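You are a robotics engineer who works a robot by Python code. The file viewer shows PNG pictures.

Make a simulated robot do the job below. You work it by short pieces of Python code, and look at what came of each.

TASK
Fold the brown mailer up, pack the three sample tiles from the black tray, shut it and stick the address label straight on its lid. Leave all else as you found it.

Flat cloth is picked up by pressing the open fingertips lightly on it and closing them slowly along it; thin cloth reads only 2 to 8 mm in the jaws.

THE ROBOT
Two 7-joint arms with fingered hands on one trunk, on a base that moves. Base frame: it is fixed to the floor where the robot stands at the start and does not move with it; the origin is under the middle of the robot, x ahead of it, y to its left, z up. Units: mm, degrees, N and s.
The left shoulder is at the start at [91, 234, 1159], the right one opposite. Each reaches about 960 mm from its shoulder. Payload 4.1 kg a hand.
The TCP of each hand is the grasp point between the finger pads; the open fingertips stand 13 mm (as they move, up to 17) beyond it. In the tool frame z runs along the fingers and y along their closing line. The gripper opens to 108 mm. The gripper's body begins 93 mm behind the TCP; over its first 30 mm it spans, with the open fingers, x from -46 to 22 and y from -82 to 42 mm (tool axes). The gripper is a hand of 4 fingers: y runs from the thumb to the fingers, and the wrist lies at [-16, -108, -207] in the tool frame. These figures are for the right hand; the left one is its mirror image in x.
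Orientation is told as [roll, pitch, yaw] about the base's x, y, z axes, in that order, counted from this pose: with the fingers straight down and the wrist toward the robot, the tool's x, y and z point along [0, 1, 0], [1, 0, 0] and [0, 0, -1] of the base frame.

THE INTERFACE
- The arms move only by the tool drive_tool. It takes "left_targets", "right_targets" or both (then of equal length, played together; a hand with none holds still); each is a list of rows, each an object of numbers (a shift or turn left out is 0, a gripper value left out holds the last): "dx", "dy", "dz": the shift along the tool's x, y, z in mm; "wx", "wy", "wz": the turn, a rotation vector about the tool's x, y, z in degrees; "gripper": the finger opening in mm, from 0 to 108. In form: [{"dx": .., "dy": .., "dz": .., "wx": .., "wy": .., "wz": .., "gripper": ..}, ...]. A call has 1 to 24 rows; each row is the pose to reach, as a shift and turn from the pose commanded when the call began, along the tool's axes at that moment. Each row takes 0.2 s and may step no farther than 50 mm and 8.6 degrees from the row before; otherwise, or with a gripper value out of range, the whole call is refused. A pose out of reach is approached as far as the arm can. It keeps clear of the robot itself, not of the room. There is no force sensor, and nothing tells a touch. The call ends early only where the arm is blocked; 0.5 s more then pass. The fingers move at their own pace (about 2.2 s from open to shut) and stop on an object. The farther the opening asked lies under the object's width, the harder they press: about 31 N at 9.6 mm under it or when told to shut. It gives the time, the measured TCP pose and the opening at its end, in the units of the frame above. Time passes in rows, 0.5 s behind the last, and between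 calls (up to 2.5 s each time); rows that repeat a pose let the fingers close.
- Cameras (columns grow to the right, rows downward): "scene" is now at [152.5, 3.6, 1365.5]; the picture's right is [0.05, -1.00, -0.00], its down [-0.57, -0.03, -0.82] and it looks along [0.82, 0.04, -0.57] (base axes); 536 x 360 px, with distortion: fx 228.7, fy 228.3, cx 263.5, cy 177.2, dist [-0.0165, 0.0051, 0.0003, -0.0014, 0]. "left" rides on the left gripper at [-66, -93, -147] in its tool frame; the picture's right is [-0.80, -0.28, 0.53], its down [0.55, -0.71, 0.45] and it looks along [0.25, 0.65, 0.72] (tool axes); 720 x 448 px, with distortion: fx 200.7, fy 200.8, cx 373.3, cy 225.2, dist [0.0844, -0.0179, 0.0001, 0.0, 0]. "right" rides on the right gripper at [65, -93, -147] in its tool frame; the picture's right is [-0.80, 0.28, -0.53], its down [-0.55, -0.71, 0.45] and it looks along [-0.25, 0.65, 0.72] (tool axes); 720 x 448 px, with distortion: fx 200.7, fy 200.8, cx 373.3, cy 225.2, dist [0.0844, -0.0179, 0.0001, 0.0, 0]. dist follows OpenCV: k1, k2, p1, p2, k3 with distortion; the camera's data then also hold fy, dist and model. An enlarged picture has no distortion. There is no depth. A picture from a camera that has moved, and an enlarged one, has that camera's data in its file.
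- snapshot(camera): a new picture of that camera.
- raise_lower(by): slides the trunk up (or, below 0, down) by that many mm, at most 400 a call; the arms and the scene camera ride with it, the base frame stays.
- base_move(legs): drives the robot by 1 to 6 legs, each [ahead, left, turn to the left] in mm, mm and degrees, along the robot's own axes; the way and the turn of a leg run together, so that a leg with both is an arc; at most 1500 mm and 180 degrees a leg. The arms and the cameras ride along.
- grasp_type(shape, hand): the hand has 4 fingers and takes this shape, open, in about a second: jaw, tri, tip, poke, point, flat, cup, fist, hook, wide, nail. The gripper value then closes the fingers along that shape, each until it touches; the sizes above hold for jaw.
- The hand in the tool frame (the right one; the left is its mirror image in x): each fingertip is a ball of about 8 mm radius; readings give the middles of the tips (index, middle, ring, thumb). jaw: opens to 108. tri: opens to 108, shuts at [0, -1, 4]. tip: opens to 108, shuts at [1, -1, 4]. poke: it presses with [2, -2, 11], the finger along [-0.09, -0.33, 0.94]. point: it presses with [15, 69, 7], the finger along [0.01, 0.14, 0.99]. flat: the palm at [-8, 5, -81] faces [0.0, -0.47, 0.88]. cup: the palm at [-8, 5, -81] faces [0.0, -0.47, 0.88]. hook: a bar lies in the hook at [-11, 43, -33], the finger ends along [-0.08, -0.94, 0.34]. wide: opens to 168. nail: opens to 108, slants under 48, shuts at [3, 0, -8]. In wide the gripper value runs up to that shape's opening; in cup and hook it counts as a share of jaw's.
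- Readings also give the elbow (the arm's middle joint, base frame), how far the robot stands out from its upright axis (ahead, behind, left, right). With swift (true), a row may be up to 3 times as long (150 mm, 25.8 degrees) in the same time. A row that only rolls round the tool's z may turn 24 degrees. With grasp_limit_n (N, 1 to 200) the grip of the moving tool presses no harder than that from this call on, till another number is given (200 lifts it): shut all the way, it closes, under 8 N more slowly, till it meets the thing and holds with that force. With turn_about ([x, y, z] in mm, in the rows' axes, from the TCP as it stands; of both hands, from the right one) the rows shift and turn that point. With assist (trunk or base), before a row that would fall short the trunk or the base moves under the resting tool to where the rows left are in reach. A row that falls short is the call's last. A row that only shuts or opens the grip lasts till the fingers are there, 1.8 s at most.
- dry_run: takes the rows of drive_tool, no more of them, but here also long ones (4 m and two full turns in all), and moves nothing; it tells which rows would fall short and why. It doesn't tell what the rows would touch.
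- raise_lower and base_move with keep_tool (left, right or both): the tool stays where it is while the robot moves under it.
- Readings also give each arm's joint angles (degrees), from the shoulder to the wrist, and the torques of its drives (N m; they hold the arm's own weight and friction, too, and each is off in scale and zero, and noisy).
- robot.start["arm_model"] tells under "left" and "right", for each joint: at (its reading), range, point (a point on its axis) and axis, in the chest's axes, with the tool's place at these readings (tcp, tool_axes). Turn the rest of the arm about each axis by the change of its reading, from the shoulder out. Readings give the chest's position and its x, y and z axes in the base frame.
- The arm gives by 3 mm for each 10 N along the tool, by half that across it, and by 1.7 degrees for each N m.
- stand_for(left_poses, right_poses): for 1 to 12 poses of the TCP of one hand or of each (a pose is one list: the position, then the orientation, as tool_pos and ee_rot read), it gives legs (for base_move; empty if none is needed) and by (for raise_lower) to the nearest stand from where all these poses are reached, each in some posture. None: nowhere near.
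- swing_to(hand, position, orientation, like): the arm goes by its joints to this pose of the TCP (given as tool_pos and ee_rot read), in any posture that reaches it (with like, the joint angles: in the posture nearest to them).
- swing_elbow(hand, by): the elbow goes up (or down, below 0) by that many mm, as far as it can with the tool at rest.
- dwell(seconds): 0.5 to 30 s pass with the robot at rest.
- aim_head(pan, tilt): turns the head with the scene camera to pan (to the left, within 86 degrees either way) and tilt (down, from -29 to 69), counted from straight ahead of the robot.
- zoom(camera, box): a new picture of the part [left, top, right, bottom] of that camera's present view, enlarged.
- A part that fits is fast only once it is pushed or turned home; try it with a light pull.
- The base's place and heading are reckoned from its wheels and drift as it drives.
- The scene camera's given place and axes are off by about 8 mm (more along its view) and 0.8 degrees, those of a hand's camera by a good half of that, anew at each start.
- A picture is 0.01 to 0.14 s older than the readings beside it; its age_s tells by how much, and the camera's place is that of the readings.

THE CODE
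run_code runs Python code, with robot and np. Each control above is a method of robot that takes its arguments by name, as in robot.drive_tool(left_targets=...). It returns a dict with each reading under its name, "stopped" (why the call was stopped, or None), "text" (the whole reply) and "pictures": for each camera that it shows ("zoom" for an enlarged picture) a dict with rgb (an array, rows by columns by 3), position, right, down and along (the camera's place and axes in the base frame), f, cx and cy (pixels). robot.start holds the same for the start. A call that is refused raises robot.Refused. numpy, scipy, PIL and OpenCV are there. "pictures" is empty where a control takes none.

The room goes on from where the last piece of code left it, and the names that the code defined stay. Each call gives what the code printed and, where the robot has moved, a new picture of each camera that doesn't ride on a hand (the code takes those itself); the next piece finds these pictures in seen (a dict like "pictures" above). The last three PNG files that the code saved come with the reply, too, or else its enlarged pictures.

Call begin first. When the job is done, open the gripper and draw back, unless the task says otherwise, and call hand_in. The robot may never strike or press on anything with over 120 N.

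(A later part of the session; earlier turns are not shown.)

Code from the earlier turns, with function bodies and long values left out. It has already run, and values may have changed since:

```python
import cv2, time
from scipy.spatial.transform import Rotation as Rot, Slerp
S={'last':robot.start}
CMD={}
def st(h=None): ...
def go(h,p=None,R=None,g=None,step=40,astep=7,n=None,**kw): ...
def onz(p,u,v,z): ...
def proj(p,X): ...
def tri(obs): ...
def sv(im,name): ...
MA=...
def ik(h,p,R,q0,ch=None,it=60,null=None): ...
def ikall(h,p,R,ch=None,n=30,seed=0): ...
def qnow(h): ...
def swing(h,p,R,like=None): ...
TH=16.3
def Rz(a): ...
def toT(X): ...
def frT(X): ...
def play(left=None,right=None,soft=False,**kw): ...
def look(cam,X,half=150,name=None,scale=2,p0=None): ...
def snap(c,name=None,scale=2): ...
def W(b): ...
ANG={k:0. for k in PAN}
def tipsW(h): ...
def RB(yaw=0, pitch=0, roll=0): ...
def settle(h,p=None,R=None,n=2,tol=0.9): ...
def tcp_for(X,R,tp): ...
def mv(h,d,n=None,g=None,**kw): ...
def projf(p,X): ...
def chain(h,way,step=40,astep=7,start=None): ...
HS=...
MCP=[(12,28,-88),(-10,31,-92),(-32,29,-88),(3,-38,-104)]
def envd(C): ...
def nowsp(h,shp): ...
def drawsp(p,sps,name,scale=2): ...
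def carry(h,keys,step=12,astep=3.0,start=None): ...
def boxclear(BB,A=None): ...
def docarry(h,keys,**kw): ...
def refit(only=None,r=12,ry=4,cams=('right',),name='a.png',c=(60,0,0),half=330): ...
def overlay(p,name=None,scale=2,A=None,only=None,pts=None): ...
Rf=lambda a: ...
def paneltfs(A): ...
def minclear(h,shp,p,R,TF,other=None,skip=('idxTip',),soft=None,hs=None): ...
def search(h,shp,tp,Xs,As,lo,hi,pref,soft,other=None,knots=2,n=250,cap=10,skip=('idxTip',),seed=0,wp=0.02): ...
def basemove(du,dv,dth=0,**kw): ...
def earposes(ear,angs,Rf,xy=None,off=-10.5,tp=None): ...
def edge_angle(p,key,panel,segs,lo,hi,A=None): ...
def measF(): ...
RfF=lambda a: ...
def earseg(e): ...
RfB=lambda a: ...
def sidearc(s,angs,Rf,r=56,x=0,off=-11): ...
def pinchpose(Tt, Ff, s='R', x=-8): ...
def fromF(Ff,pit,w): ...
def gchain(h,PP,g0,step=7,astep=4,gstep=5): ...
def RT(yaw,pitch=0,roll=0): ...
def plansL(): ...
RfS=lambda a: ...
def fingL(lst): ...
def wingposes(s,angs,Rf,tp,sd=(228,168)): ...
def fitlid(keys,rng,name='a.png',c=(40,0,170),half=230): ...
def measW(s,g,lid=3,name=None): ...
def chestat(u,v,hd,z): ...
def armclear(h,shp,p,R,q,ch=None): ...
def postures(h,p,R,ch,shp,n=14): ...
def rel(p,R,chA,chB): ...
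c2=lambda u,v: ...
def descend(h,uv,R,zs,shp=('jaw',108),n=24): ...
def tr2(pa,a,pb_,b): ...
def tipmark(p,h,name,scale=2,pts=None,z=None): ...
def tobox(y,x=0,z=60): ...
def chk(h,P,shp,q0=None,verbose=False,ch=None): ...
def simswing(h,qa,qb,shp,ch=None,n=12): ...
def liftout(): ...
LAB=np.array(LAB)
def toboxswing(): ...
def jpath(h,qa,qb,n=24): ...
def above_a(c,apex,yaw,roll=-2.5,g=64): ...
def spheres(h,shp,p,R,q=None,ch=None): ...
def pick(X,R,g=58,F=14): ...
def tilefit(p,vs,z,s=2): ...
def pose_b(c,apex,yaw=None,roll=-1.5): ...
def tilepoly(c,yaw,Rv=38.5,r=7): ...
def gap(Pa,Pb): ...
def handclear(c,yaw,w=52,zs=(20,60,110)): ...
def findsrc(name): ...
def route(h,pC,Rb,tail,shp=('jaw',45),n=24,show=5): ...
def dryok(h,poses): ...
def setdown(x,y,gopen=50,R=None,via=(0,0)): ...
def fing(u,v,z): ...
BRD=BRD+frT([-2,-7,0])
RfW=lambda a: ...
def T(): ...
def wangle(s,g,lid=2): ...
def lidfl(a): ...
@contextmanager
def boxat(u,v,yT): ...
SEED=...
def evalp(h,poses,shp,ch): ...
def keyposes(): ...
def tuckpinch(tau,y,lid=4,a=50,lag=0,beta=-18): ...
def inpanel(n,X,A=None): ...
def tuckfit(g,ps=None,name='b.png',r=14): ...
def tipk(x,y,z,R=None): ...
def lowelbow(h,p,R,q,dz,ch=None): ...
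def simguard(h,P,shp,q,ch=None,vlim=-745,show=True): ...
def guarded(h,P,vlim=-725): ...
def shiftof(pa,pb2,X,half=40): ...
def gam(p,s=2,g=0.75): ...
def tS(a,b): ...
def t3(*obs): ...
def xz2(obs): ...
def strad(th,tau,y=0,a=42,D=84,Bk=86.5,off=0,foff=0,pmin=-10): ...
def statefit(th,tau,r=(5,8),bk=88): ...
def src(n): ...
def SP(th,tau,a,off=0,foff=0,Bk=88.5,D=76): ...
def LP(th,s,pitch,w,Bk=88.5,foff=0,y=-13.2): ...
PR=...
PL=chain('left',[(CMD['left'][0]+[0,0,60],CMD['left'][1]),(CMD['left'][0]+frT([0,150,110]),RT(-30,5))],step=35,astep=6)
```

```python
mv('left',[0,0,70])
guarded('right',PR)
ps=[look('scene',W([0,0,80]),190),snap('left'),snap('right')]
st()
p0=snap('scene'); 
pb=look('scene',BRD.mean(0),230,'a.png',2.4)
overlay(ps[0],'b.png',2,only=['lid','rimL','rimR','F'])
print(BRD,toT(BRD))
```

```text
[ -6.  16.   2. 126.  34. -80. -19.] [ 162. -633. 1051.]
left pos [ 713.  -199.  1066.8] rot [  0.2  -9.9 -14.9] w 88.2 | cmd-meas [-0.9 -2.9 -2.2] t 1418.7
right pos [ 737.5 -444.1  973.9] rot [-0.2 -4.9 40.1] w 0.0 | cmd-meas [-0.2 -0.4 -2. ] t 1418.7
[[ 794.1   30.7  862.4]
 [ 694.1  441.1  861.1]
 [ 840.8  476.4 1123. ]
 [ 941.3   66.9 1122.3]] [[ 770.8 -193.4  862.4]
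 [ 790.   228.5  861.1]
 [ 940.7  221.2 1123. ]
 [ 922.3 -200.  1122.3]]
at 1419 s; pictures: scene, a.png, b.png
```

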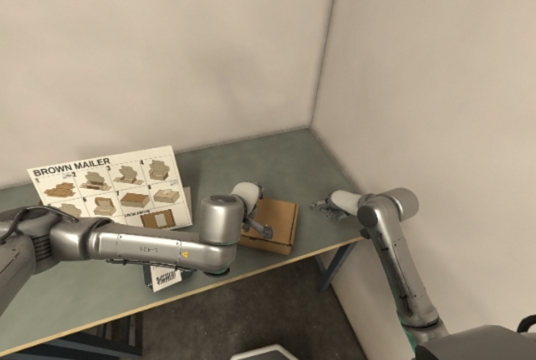

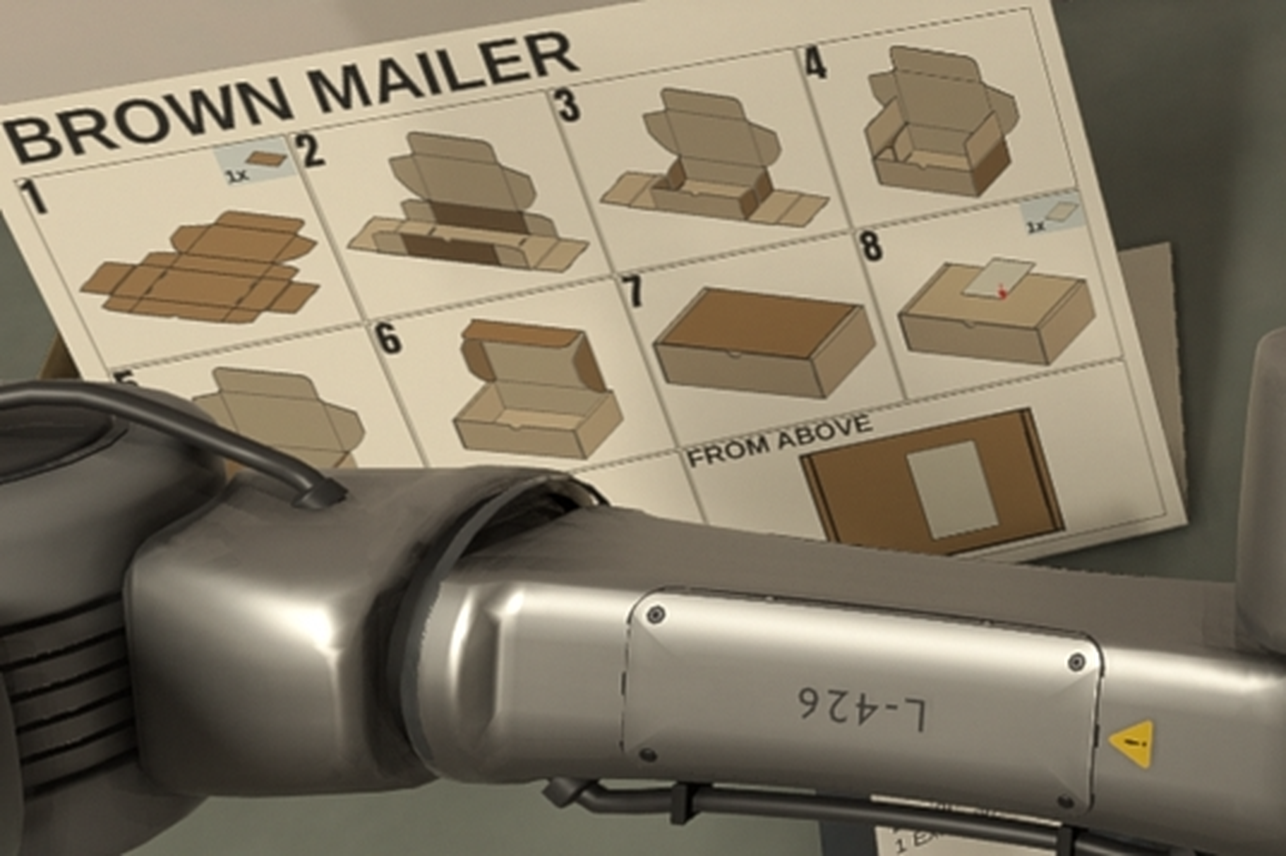

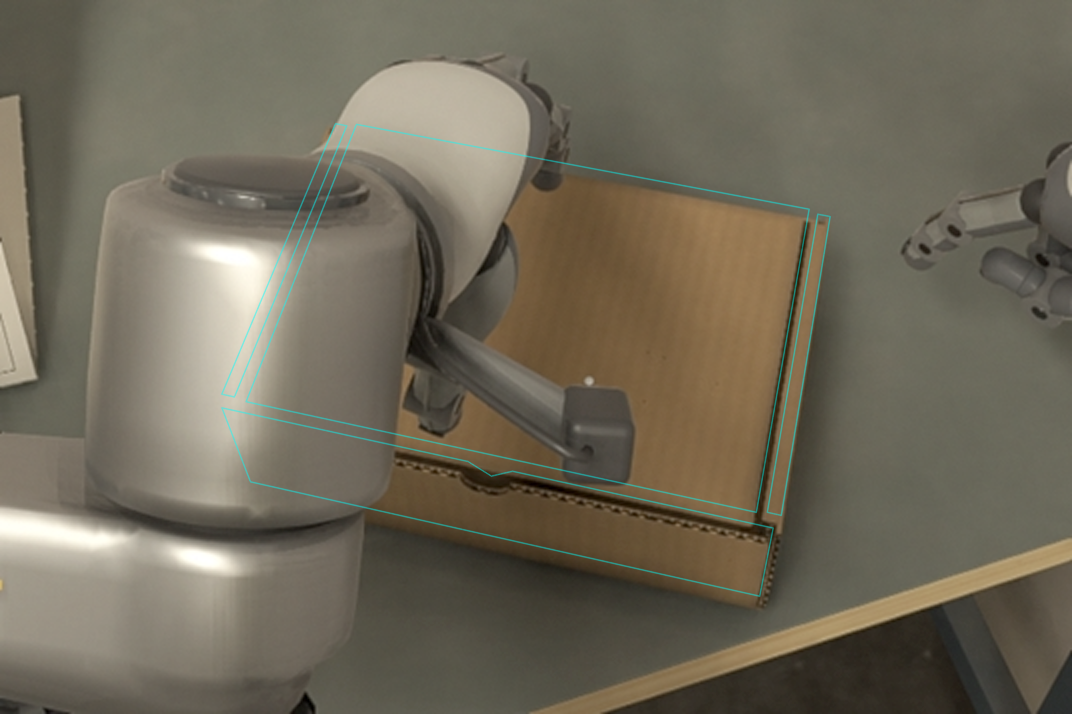

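```python
for n in ['chestat','ikall','ik','fk','spheres','boxat']:
    s=findsrc(n)[-1][1]
    print(s)
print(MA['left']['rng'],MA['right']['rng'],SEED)
for k in HS: print(k,np.array(HS[k]).round().tolist())
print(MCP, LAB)
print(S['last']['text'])
```

```text
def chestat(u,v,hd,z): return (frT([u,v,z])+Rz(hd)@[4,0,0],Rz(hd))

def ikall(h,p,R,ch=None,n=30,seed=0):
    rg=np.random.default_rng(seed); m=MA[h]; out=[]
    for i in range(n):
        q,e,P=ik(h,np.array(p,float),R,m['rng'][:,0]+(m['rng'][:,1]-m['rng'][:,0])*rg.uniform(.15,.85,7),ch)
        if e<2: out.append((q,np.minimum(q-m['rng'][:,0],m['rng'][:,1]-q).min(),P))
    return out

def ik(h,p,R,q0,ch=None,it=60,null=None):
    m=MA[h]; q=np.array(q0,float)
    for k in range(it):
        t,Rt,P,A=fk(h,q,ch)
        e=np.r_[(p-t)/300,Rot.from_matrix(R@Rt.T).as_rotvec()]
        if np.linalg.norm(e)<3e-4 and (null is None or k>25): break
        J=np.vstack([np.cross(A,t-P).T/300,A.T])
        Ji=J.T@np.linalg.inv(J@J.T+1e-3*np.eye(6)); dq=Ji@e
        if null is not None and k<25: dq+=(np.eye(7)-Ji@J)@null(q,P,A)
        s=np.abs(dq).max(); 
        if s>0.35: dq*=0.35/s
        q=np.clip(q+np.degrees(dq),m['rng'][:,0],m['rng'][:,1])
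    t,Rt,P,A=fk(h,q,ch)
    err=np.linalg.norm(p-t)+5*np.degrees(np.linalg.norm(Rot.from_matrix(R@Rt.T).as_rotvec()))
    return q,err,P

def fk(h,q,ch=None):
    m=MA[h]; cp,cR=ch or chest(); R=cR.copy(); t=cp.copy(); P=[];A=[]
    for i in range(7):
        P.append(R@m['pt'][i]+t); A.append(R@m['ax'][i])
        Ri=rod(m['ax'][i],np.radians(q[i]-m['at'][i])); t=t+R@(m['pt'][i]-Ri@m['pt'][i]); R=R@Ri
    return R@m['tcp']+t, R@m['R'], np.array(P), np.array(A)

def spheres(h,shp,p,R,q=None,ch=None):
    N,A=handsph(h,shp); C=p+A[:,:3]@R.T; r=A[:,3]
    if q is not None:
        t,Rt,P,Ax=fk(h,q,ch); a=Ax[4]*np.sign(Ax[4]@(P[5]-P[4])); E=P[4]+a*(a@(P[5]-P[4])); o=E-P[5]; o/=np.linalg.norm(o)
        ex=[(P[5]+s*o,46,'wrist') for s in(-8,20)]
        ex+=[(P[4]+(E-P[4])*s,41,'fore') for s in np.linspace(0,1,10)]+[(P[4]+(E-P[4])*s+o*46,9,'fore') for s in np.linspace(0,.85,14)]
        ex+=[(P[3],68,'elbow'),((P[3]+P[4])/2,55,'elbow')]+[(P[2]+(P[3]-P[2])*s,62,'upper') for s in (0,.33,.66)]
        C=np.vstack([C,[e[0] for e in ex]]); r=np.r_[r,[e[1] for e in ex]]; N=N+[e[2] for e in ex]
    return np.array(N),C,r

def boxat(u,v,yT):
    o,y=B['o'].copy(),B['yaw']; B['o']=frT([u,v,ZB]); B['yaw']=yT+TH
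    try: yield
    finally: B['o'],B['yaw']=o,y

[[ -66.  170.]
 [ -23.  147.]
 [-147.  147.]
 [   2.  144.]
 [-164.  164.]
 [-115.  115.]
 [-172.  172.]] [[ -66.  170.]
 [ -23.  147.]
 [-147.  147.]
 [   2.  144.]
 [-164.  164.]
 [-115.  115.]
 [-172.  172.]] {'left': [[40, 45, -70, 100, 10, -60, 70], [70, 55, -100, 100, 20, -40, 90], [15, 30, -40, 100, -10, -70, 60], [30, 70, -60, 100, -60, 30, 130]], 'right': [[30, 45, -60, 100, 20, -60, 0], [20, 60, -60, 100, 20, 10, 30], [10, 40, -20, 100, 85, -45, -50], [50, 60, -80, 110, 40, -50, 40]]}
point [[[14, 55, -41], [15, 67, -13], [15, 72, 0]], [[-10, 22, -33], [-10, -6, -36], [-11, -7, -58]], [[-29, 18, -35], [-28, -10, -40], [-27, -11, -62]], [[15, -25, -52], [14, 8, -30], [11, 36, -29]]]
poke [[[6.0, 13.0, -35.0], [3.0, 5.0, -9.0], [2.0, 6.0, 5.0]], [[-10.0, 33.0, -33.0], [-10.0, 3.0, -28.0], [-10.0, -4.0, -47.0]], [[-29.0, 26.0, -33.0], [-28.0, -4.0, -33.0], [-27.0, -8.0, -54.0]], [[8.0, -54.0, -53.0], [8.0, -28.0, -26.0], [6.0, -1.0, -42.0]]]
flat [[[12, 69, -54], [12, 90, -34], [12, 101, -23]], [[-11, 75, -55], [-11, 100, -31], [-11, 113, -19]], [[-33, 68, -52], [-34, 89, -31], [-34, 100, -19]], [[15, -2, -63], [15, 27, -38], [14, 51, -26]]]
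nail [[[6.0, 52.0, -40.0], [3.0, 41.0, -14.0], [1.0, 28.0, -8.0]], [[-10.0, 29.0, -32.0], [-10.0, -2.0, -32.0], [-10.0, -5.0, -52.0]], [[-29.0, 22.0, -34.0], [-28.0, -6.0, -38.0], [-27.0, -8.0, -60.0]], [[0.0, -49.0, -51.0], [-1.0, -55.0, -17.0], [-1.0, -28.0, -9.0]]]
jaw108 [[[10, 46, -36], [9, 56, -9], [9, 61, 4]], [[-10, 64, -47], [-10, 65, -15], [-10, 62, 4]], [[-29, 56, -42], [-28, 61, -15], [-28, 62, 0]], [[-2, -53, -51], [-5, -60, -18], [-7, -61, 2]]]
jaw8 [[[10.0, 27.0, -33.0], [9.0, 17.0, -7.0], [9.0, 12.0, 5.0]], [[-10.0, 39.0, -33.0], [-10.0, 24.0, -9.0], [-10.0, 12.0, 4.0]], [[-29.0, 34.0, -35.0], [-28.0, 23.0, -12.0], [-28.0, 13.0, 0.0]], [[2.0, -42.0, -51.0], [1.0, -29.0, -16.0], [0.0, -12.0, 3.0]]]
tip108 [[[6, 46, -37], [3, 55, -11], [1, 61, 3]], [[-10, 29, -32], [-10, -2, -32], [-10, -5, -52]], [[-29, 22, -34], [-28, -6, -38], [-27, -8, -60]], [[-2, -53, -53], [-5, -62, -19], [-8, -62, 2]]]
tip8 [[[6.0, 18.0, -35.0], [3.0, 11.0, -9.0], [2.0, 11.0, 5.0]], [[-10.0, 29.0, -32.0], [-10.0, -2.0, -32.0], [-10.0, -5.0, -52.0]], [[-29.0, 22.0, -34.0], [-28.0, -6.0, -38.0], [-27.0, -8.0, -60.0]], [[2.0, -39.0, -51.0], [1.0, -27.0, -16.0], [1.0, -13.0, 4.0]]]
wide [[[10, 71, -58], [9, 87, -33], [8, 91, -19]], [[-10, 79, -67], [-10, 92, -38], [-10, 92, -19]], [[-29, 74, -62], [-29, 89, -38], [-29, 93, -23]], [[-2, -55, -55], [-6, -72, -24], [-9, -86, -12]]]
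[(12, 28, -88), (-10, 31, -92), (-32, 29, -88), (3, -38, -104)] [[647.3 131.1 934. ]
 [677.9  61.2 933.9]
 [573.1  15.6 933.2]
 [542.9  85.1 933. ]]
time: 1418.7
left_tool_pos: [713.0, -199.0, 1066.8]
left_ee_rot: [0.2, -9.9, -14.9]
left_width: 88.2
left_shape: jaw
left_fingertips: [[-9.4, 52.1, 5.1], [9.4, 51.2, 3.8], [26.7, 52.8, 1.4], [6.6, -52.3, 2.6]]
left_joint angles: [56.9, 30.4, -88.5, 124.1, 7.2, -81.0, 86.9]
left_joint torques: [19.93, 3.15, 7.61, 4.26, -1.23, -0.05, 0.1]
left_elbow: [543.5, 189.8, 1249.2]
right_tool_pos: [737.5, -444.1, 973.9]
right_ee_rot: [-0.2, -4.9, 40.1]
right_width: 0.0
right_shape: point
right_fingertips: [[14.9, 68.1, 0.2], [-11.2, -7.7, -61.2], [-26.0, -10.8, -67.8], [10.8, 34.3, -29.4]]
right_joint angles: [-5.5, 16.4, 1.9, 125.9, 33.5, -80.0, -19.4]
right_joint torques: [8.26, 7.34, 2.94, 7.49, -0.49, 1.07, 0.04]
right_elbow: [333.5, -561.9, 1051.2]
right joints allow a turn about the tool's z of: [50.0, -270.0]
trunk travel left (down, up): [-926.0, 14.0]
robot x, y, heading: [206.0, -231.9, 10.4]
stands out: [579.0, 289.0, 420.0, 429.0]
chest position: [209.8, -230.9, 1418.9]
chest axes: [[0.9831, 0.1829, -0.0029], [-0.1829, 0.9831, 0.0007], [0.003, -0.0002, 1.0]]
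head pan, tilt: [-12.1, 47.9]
at 1419 s; pictures: none, as the robot has not moved
```

```python
Rflip=Rot.from_euler('z',180,degrees=True).as_matrix()
lab=toT(LAB); nearc=(lab[2]+lab[3])/2+[-3,-10,0]; print(lab,nearc)
def labposes(flip,pp=85,pl=70):
    F=Rflip if flip else np.eye(3)
    R1=RT(7.4,pp)@F; R2=RB(0,pl)@F
    p1=frT(nearc+[10,1,0]); p2=W([-49,-22,116])
    return (p1,R1),(p2,R2)
for flip in (0,1):
  for (u,v,hd) in [(130,-280,10.4),(30,-280,10.4),(-50,-280,10.4),(30,-200,5),(-50,-200,0),(-100,-280,10)]:
    for z in (1150,1280,1420):
        ch=chestat(u,v,hd,z); out=[]
        for P_ in labposes(flip):
            o=ikall('left',*P_,ch,12); o=[a for a in o if a[0][1]>-5 and abs(a[0][2])<120]; o.sort(key=lambda a:-a[1])
            out.append((o[0][0].round().astype(int).tolist(),round(o[0][1]),round(armclear('left',('jaw',10),*P_,o[0][0],ch)[0])) if o else None)
        print(flip,u,v,hd,z,out)
```

```text
[[ 658.1  -55.8  934. ]
 [ 667.9 -131.5  933.9]
 [ 554.5 -145.9  933.2]
 [ 545.   -70.7  933. ]] [ 546.7 -118.3  933.1]
0 130 -280 10.4 1150 [([-34, 10, -35, 142, 51, 34, -75], 2, 62), ([33, 23, -72, 116, -66, -61, 89], 28, 11)]
0 130 -280 10.4 1280 [([-30, 13, -37, 118, 40, 54, -57], 26, 62), ([14, 18, -60, 98, -97, -41, 112], 41, 31)]
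0 130 -280 10.4 1420 [([5, 31, -81, 91, 73, 106, -66], 9, 62), ([27, 20, -84, 96, 94, 66, -69], 43, 70)]
0 30 -280 10.4 1150 [([-13, 18, -22, 115, -119, -43, 118], 29, 62), ([42, 27, -69, 104, -63, -55, 102], 40, 34)]
0 30 -280 10.4 1280 [([-18, 10, -30, 112, 48, 48, -60], 32, 62), ([51, 27, -94, 87, -68, -71, 129], 43, 26)]
0 30 -280 10.4 1420 [([13, 29, -76, 84, 80, 100, -61], 15, 62), ([34, 18, -79, 84, 96, 61, -59], 41, 70)]
0 -50 -280 10.4 1150 [([0, 21, -23, 105, -111, -46, 116], 39, 62), ([52, 30, -73, 91, -61, -52, 117], 53, 30)]
0 -50 -280 10.4 1280 [([-7, 9, -25, 104, 53, 45, -60], 32, 62), ([46, 26, -72, 97, 117, 55, -71], 47, 70)]
0 -50 -280 10.4 1420 [([2, 9, -33, 70, 47, 69, -42], 32, 62), ([39, 14, -76, 69, 94, 56, -48], 37, 70)]
0 30 -200 5 1150 [([-9, 17, -32, 113, -114, -54, 106], 31, 62), ([46, 22, -71, 98, -60, -62, 101], 45, 26)]
0 30 -200 5 1280 [([-18, 5, -33, 110, 46, 52, -66], 28, 62), ([51, 21, -92, 82, -65, -73, 125], 42, 19)]
0 30 -200 5 1420 [([-8, 6, -38, 78, 46, 75, -52], 29, 62), ([34, 12, -77, 78, 98, 63, -62], 35, 70)]
0 -50 -200 0 1150 [([-2, 20, -26, 107, -108, -56, 106], 37, 62), ([53, 32, -74, 92, -56, -62, 113], 52, 31)]
0 -50 -200 0 1280 [([-10, 6, -25, 106, 54, 51, -68], 29, 62), ([45, 27, -69, 96, 119, 62, -75], 45, 70)]
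0 -50 -200 0 1420 [([-2, 5, -29, 72, 47, 72, -49], 28, 62), ([38, 15, -73, 69, 99, 61, -54], 38, 70)]
0 -100 -280 10 1150 [([6, 21, -22, 98, -109, -45, 118], 44, 62), ([50, 27, -65, 82, -67, -42, 122], 50, 29)]
0 -100 -280 10 1280 [([-1, 8, -22, 97, 53, 44, -58], 31, 62), ([49, 25, -70, 88, 115, 51, -65], 48, 70)]
0 -100 -280 10 1420 [([9, 9, -34, 62, 52, 71, -41], 32, 62), ([43, 10, -76, 56, 92, 55, -39], 33, 70)]
1 130 -280 10.4 1150 [None, ([113, 28, -98, 114, -111, 59, 95], 30, 115)]
1 130 -280 10.4 1280 [([6, 38, -72, 139, -32, -102, -97], 5, 60), ([99, 20, -103, 110, -129, 61, 103], 34, 115)]
1 130 -280 10.4 1420 [([6, 39, -79, 116, -35, -85, -79], 28, 60), ([47, 20, -91, 108, 12, -77, -97], 36, 115)]
1 30 -280 10.4 1150 [([55, 54, -58, 143, -151, 110, 95], 1, 60), ([84, 31, -69, 101, -120, 77, 63], 38, 115)]
1 30 -280 10.4 1280 [([14, 38, -62, 131, -18, -96, -99], 13, 60), ([73, 28, -91, 113, 36, -71, -93], 31, 115)]
1 30 -280 10.4 1420 [([12, 38, -71, 109, -25, -78, -84], 35, 60), ([56, 22, -91, 97, 21, -64, -99], 45, 115)]
1 -50 -280 10.4 1150 [([58, 57, -59, 130, -149, 97, 89], 14, 60), ([82, 31, -67, 86, -117, 72, 49], 43, 115)]
1 -50 -280 10.4 1280 [([22, 39, -58, 122, -9, -90, -99], 22, 60), ([79, 29, -94, 100, 43, -58, -99], 44, 115)]
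1 -50 -280 10.4 1420 [([19, 36, -67, 101, -18, -72, -86], 43, 60), ([63, 20, -93, 84, 30, -52, -104], 43, 115)]
1 30 -200 5 1150 [([109, 35, -116, 135, -130, 88, 150], 9, 60), ([100, 28, -88, 93, -110, 64, 73], 51, 115)]
1 30 -200 5 1280 [([12, 27, -60, 127, -24, -103, -103], 12, 60), ([93, 21, -98, 88, -121, 55, 82], 43, 115)]
1 30 -200 5 1420 [([11, 30, -69, 107, -27, -85, -84], 30, 60), ([55, 16, -87, 90, 22, -67, -100], 39, 115)]
1 -50 -200 0 1150 [([58, 56, -59, 132, -149, 107, 98], 8, 60), ([82, 33, -68, 85, -119, 74, 56], 41, 115)]
1 -50 -200 0 1280 [([17, 33, -53, 123, -15, -98, -99], 17, 60), ([73, 30, -87, 99, 41, -66, -98], 45, 115)]
1 -50 -200 0 1420 [([14, 33, -62, 102, -21, -80, -85], 35, 60), ([58, 22, -87, 82, 28, -58, -102], 45, 115)]
1 -100 -280 10 1150 [([62, 58, -62, 121, -147, 89, 87], 17, 60), ([89, 31, -78, 75, -107, 61, 43], 54, 115)]
1 -100 -280 10 1280 [([26, 39, -57, 116, -4, -85, -99], 28, 60), ([82, 28, -97, 91, 49, -51, -104], 50, 115)]
1 -100 -280 10 1420 [([23, 35, -65, 95, -14, -68, -88], 47, 60), ([66, 19, -96, 74, 37, -45, -108], 42, 115)]
at 1419 s; pictures: none, as the robot has not moved
```

```python
basemove(-100,0)
Rpk=RT(7.4,85)@Rflip
ppre=frT(nearc+[-70,-9,45])
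q1=ik('left',ppre,Rpk,[12,38,-71,109,-25,-78,-84])
print(q1[:2])
JP=jpath('left',qnow('left'),q1[0],n=30)
for p_,R_ in JP[::3]: print(toT(p_).round(),(R_[:,2]).round(2))
PL=chain('left',JP,step=40,astep=7)
chk('left',PL,('jaw',88),verbose=True)
```

```text
None [] [108.3, -259.9, 10.5] T [  31.  -279.8    0. ]
(array([  6.8,  38.1, -74.6, 122.7, -32.1, -89.4, -86.5]), np.float64(0.0004584005770132324))
[ 524. -383. 1063.] [ 0.2  0.  -1. ]
[ 527. -354. 1045.] [ 0.2  0.2 -0.9]
[ 530. -324. 1030.] [ 0.3  0.3 -0.9]
[ 531. -293. 1017.] [ 0.4  0.5 -0.8]
[ 530. -263. 1007.] [ 0.5  0.6 -0.7]
[ 528. -234. 1000.] [ 0.6  0.6 -0.5]
[ 522. -206.  994.] [ 0.7  0.7 -0.4]
[ 514. -181.  989.] [ 0.7  0.6 -0.3]
[ 502. -159.  985.] [ 0.8  0.6 -0.2]
[ 488. -139.  981.] [ 0.9  0.5 -0.1]
[ 524.1 -382.9 1062.9] [ 58.  31. -91. 124.   6. -80.  84.] 0 258 disp elbow
[ 525.1 -373.5 1056.9] [ 59.  32. -93. 124.   6. -80.  81.] 0 261 disp fore
[ 526.1 -363.9 1051.1] [ 60.  33. -95. 124.   5. -80.  79.] 0 260 disp fore
[ 527.1 -354.1 1045.5] [ 61.  33. -97. 124.   4. -80.  76.] 0 256 disp palm
[ 528.1 -344.2 1040.1] [ 62.  34. -99. 124.   3. -80.  73.] 0 250 disp palm
[ 528.9 -334.2 1035. ] [  63.   34. -102.  125.    3.  -80.   70.] 0 244 disp palm
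[ 529.7 -324.  1030.2] [  64.   35. -104.  125.    2.  -80.   68.] 0 237 disp palm
[ 530.2 -313.8 1025.7] [  65.   35. -106.  125.    1.  -80.   65.] 0 231 disp palm
[ 530.7 -303.6 1021.4] [  66.   35. -109.  125.    1.  -81.   62.] 0 224 disp palm
[ 530.9 -293.4 1017.5] [  67.   35. -111.  125.    0.  -81.   59.] 0 216 disp palm
[ 531.  -283.1 1013.8] [  68.   35. -113.  125.   -0.  -82.   56.] 0 207 disp palm
[ 530.8 -273.  1010.4] [  69.   35. -116.  125.   -1.  -82.   54.] 0 198 disp palm
[ 530.4 -262.9 1007.3] [  69.   35. -118.  125.   -1.  -83.   51.] 0 189 disp palm
[ 529.7 -253.  1004.5] [  70.   34. -120.  125.   -1.  -84.   48.] 0 179 disp palm
[ 528.8 -243.2 1001.9] [  71.   34. -123.  126.   -1.  -85.   45.] 0 170 disp palm
[ 527.6 -233.5  999.5] [  72.   33. -125.  126.   -1.  -86.   42.] 0 161 disp palm
[ 526.  -224.1  997.4] [  73.   33. -128.  126.   -1.  -87.   39.] 0 153 disp palm
[ 524.2 -214.9  995.5] [  74.   32. -130.  126.   -1.  -88.   36.] 0 145 disp palm
[ 522.1 -206.   993.8] [  75.   31. -132.  127.   -0.  -89.   34.] 0 138 disp palm
[ 519.6 -197.3  992.2] [  75.   30. -135.  127.    0.  -90.   31.] 0 133 disp palm
[ 516.8 -189.   990.7] [  76.   29. -137.  127.    1.  -91.   28.] 0 128 disp palm
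[ 513.7 -180.9  989.3] [  77.   28. -139.  127.    2.  -92.   25.] 0 125 disp palm
[ 510.3 -173.1  988. ] [  77.   27. -141.  128.    3.  -93.   22.] 0 123 disp palm
[ 506.5 -165.7  986.7] [  78.   26. -143.  128.    4.  -94.   19.] 0 123 disp palm
[ 502.4 -158.5  985.5] [  78.   24. -146.  128.    5.  -95.   17.] 0 124 disp palm
[ 497.9 -151.7  984.1] [  78.   24. -147.  129.    6.  -96.   13.] 0 126 disp palm
[ 493.1 -145.2  982.8] [  76.   24. -147.  129.    6.  -98.    7.] 0 129 disp palm
[ 488.  -138.9  981.3] [  75.   25. -147.  129.    6.  -99.    1.] 0 132 disp palm
[ 482.5 -133.   979.8] [  73.   25. -147.  129.    6. -101.   -5.] 0 137 disp palm
[ 476.7 -127.3  978.1] [  72.   26. -147.  130.    6. -103.  -10.] 0 143 disp palm
err 0.1 margin j3:0 clear 123 disp palm q [  72.   26. -147.  130.    6. -103.  -10.] elbow [ 504.  -12. 1308.]
at 1420 s; pictures: scene
```

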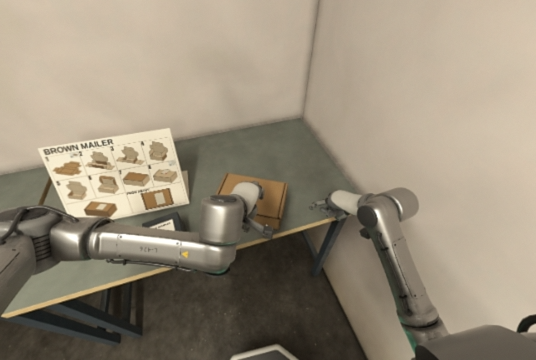

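```python
go('left',CMD['left'][0]+[0,0,30],g=36,n=6)
ppre=frT(nearc+[-80,-10,110])
q1=ik('left',ppre,RT(7.4,70)@Rflip,[12,38,-71,109,-25,-78,-84]); print(q1[:2])
JP=jpath('left',qnow('left'),q1[0],n=12)
for i,(p_,R_) in enumerate(JP): print(toT(p_).round(),round(armclear('left',('jaw',36),p_,R_,qnow('left')+(q1[0]-qnow('left'))*(i+1)/12)[0]))
try:
    swing('left',ppre,RT(7.4,70)@Rflip,like=q1[0])
except robot.Refused as e: print('refused',e)
st(); print(qnow('left'))
overlay(snap('left'),'a.png',2,only=[])
```

```text
(array([  11.6,   37.2,  -67.6,  141.3,   -9.5, -108.1,  -95.3]), np.float64(0.0006705381587429648))
[ 520. -368. 1086.] 249
[ 518. -343. 1076.] 237
[ 516. -317. 1068.] 229
[ 514. -292. 1062.] 225
[ 512. -267. 1058.] 225
[ 509. -243. 1055.] 215
[ 505. -221. 1052.] 199
[ 500. -199. 1051.] 186
[ 494. -179. 1050.] 179
[ 487. -161. 1048.] 178
[ 478. -144. 1046.] 182
[ 467. -128. 1043.] 189
left pos [ 483.2    9.7 1043.5] rot [   0.4   69.9 -155.8] w 37.0 | cmd-meas [0. 0. 0.] t 1425.7
right pos [ 639.9 -471.5  975.2] rot [-0.3 -4.8 40.1] w 0.0 | cmd-meas [-1.  -1.8  0.3] t 1425.7
[  12.3   37.9  -68.8  141.8   -9.4 -108.3  -93.8]
at 1426 s; pictures: scene, a.png
```

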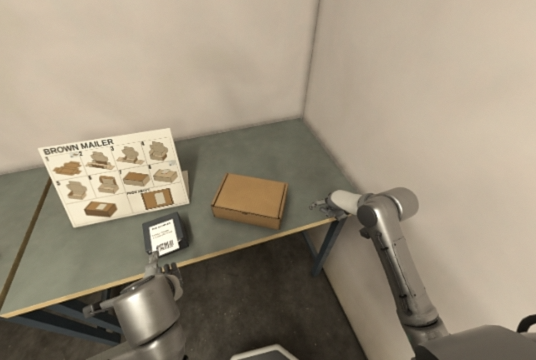

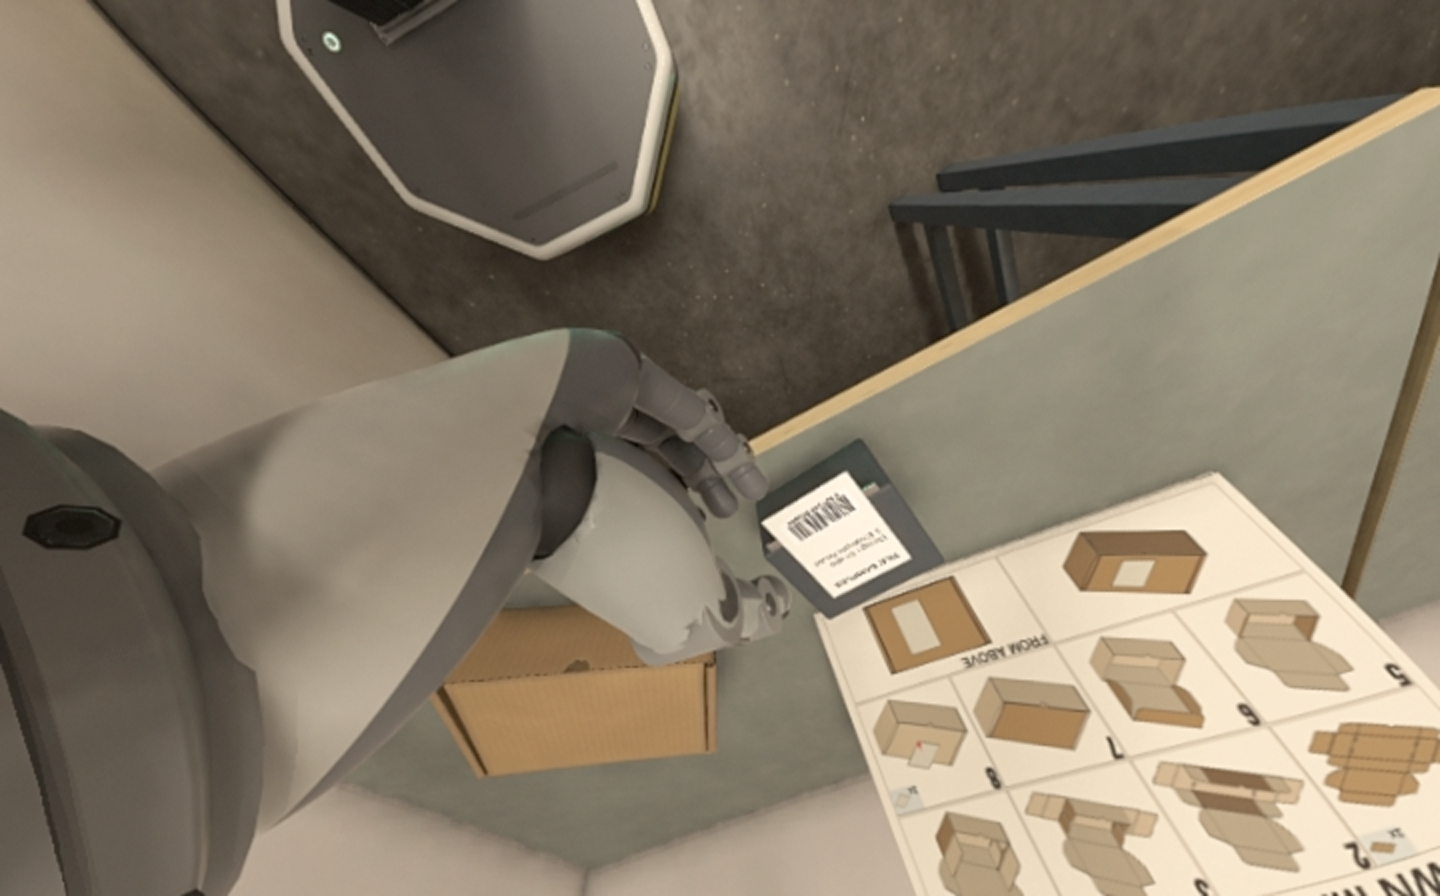

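```python
Lc=LAB.mean(0)+frT([-3,-10,0])
pS=look('scene',Lc,90); pL=look('left',Lc,90)
overlay(pS,'a.png',2,only=[],pts=LAB+frT([-3,-10,0])); overlay(pL,'b.png',2,only=[],pts=LAB+frT([-3,-10,0]))
# rectify board's from-above picture
Bd=BRD+frT([-3,-10,0]); ex=Bd[0]-Bd[1]; ex/=np.linalg.norm(ex); ey=Bd[3]-Bd[0]; ey-=ex*(ex@ey); ey/=np.linalg.norm(ey)
c=Bd[0]-ex*100+ey*50; pz=look('scene',c,100)
gx,gy=np.meshgrid(np.linspace(-110,110,1101),np.linspace(65,-65,651)); X=c+gx[...,None]*ex+gy[...,None]*ey
uv=proj(pz,X.reshape(-1,3)).reshape(*gx.shape,2).astype('f'); im=cv2.remap(pz['rgb'],uv[...,0],uv[...,1],cv2.INTER_CUBIC); sv(im,'c.png')
```

```text
at 1426 s; pictures: a.png, b.png, c.png
```

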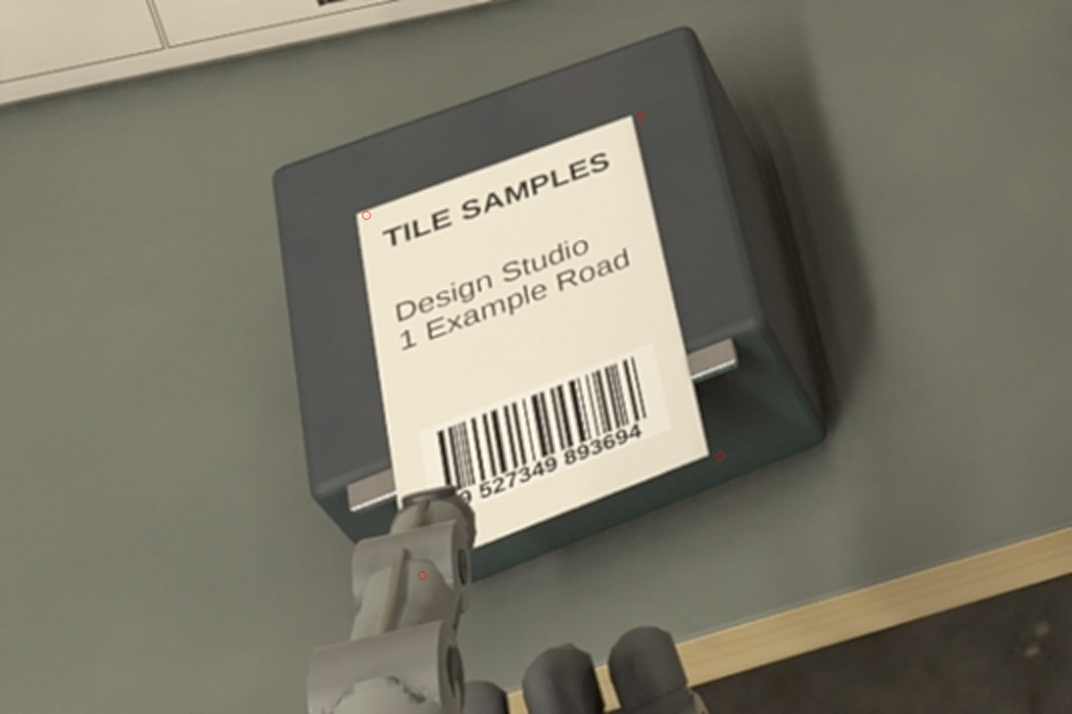

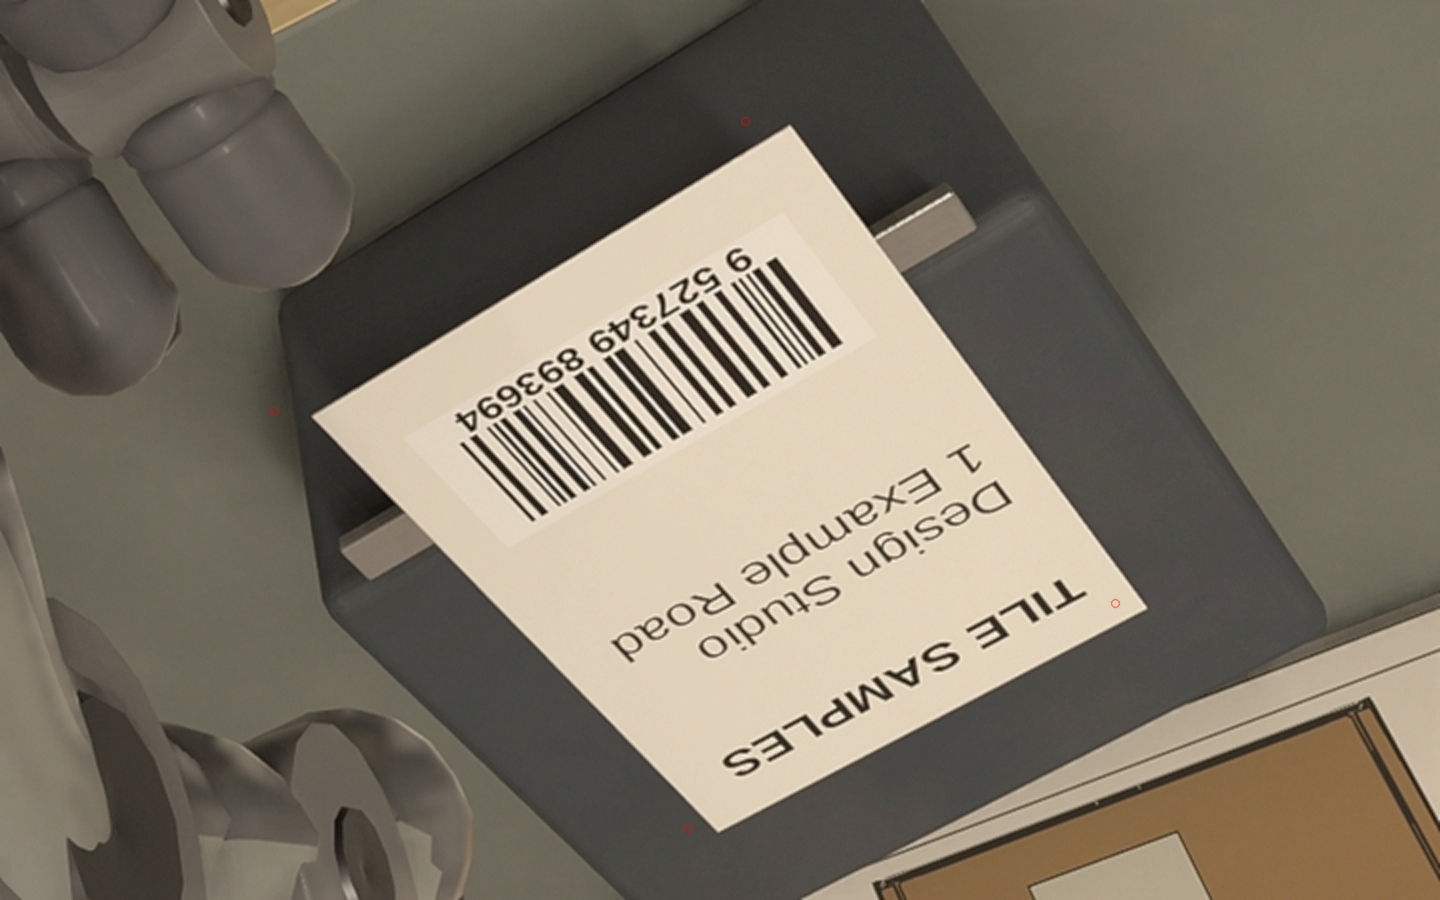

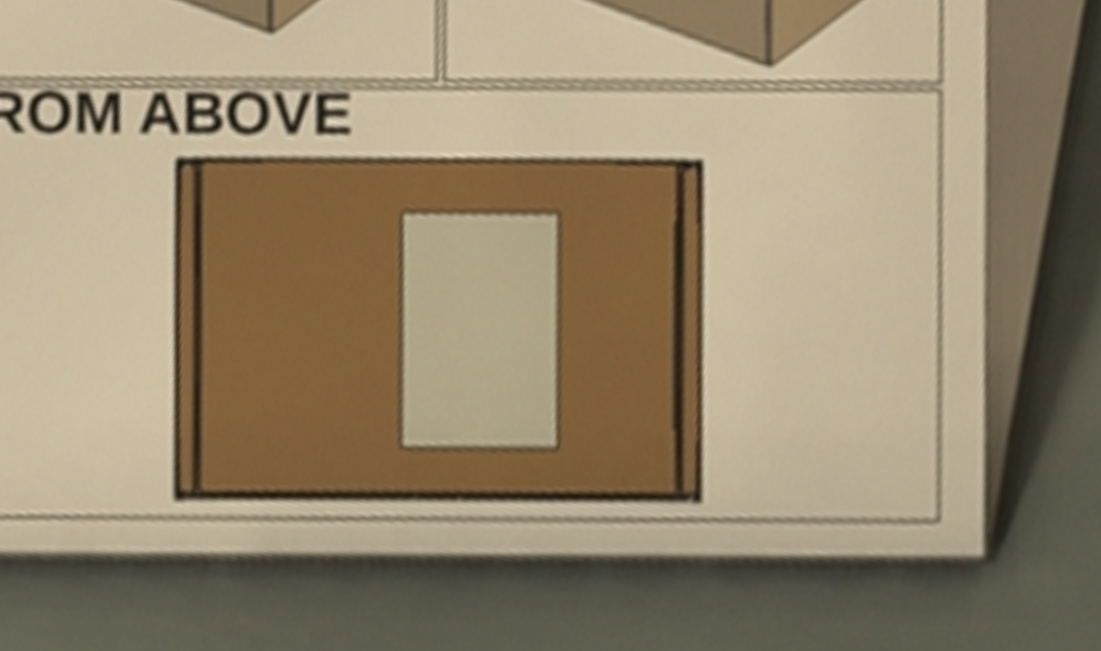

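```python
def quadfit(p,approx,half=9,verbose=False,frac=(0.08,0.92),sign=1):
    # approx: 4x2 px corners; refine each edge by bright(inside)->dark(outside) gradient
    g=cv2.GaussianBlur(p['rgb'].astype('f').mean(2),(0,0),0.8); c=np.mean(approx,0); lines=[]
    for i in range(4):
        a,b=np.array(approx[i],float),np.array(approx[(i+1)%4],float); d=(b-a)/np.linalg.norm(b-a); n=np.array([-d[1],d[0]]); n*=np.sign(n@(a-c))
        pts=[]
        for s in np.linspace(*frac,60):
            o=a+(b-a)*s; ts=np.arange(-half,half+.01,.25); uv=(o+ts[:,None]*n).astype('f'); v=cv2.remap(g,uv[None,:,0],uv[None,:,1],cv2.INTER_LINEAR)[0]
            dv=-sign*np.gradient(v); j=dv.argmax(); lo,hi=max(0,j-6),min(len(ts),j+7); w=np.maximum(dv[lo:hi],0)
            if dv[j]>1.5: pts.append(o+n*(w@ts[lo:hi])/w.sum())
        pts=np.array(pts); best_=None; rg=np.random.default_rng(0)
        for k in range(200):
            u,v=pts[rg.choice(len(pts),2,replace=False)]; dd=(v-u)/np.linalg.norm(v-u); nn=np.array([-dd[1],dd[0]]); inl=np.abs((pts-u)@nn)<0.5
            if best_ is None or inl.sum()>best_.sum(): best_=inl
        q=pts[best_]; m=q.mean(0); dd=np.linalg.svd(q-m)[2][0]; nn=np.array([-dd[1],dd[0]]); lines.append(np.r_[nn,-nn@m])
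        if verbose: print(i,best_.sum())
    C=[np.cross(lines[i-1],lines[i]) for i in range(4)]; return np.array([x[:2]/x[2] for x in C])
LM=np.array([[57.15,38.1,0],[57.15,-38.1,0],[-57.15,-38.1,0],[-57.15,38.1,0]])
from scipy.optimize import least_squares
def labpose(obs,x0,R0_,flat=False):
    def mk(x): return x[:3],(Rz(x[5]*57.2958) if flat else Rot.from_rotvec(x[3:]).as_matrix())@R0_
    def f(x):
        t,R=mk(x); return np.concatenate([((proj(p,t+LM@R.T)-uv)/p['f']*np.linalg.norm(t-p['position'])).ravel() for p,uv in obs])
    r=least_squares(f,np.r_[x0,0,0,0]); t,R=mk(r.x); return t,R,np.abs(r.fun).max()
cS=quadfit(pS,np.array([[357,212],[632,115],[709,454],[409,568]])/2,half=4,verbose=True)
cL=quadfit(pL,np.array([[1147,607],[718,831],[312,415],[790,125]])/2,half=4,verbose=True)
R0_=Rz(TH+7.4)
for obs in ([(pS,cS)],[(pL,cL)],[(pS,cS),(pL,cL)]):
    for flat in (False,True):
        t,R,e=labpose(obs,Lc,R0_,flat); print(toT(t),'rpy',Rot.from_matrix(Rz(-TH)@R).as_euler('xyz',degrees=True),round(e,2))
for i in range(4): print(toT(tri([(pS,cS[i]),(pL,cL[i])])[0]) if False else '',end='')
src('tri'); src('snap')
```

```text
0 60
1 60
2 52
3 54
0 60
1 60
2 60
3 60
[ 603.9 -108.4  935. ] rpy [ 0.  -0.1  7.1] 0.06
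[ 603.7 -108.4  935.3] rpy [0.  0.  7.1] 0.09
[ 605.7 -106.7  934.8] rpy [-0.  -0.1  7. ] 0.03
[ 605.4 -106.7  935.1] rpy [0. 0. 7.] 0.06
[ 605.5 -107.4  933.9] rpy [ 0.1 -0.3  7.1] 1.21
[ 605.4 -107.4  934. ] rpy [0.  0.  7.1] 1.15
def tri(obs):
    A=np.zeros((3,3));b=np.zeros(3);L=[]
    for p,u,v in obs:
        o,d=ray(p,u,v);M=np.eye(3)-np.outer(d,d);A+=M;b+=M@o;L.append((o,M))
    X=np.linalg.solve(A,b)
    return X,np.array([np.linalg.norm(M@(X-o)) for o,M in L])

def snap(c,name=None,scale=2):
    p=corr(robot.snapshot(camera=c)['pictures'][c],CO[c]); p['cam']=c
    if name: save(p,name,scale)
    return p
at 1426 s; pictures: none, as the robot has not moved
```

```python
LC=frT([605.5,-106.8,935.0]); LY=TH+7.05; RL_=Rz(LY)
def Lf(X): return (np.array(X)-LC)@RL_
def LW(x): return LC+np.array(x,float)@RL_.T
for uv in [(876,238),(947,185),(340,545),(405,510),(977,228),(372,578)]:
    print(uv,Lf(onz(pL,uv[0]/2,uv[1]/2,934.5)))
Rpk=RT(7.05,87)@Rflip
pk=lambda dx,dz=0,dy=0,R=None: (tcp_for(LW([-57.15+dx,dy,dz]),Rpk if R is None else R,[0,-0.5,3.5]),Rpk if R is None else R)
P=chain('left',[pk(-60,30),pk(-30,0)],step=25,astep=5)
chk('left',P+chain('left',[pk(10)],start=P[-1]),('jaw',36))
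play(left=P); settle('left',*pk(-30,0))
print(Lf(tipsW('left')),qnow('left'))
pS=look('scene',LC,100); pL=look('left',LW([-30,0,0]),80); pR=look('right',LW([-30,0,0]),120)
tipmark(pS,'left','a.png',2); tipmark(pL,'left','b.png',1.6); tipmark(pR,'left','c.png',1.6)
```

```text
(876, 238) [-32.7  38.4  -0.5]
(947, 185) [-34.4  50.1  -0.5]
(340, 545) [-33.9 -48.9  -0.5]
(405, 510) [-33.4 -37.9  -0.5]
(977, 228) [-25.3  50.   -0.5]
(372, 578) [-25.5 -49.1  -0.5]
err 0.0 margin j4:7 clear 61 disp palm q [ 13.  39. -73. 109. -27. -78. -81.] elbow [ 246.  156. 1116.]
[[-87.6   7.9 -26.5]
 [-87.8 -10.5 -27.7]
 [-91.1 -29.  -26.5]
 [-86.5  -3.3  25.1]] [ 10.2  39.4 -75.8 112.2 -32.2 -80.7 -79.7]
at 1429 s; pictures: scene, a.png, b.png, c.png
```

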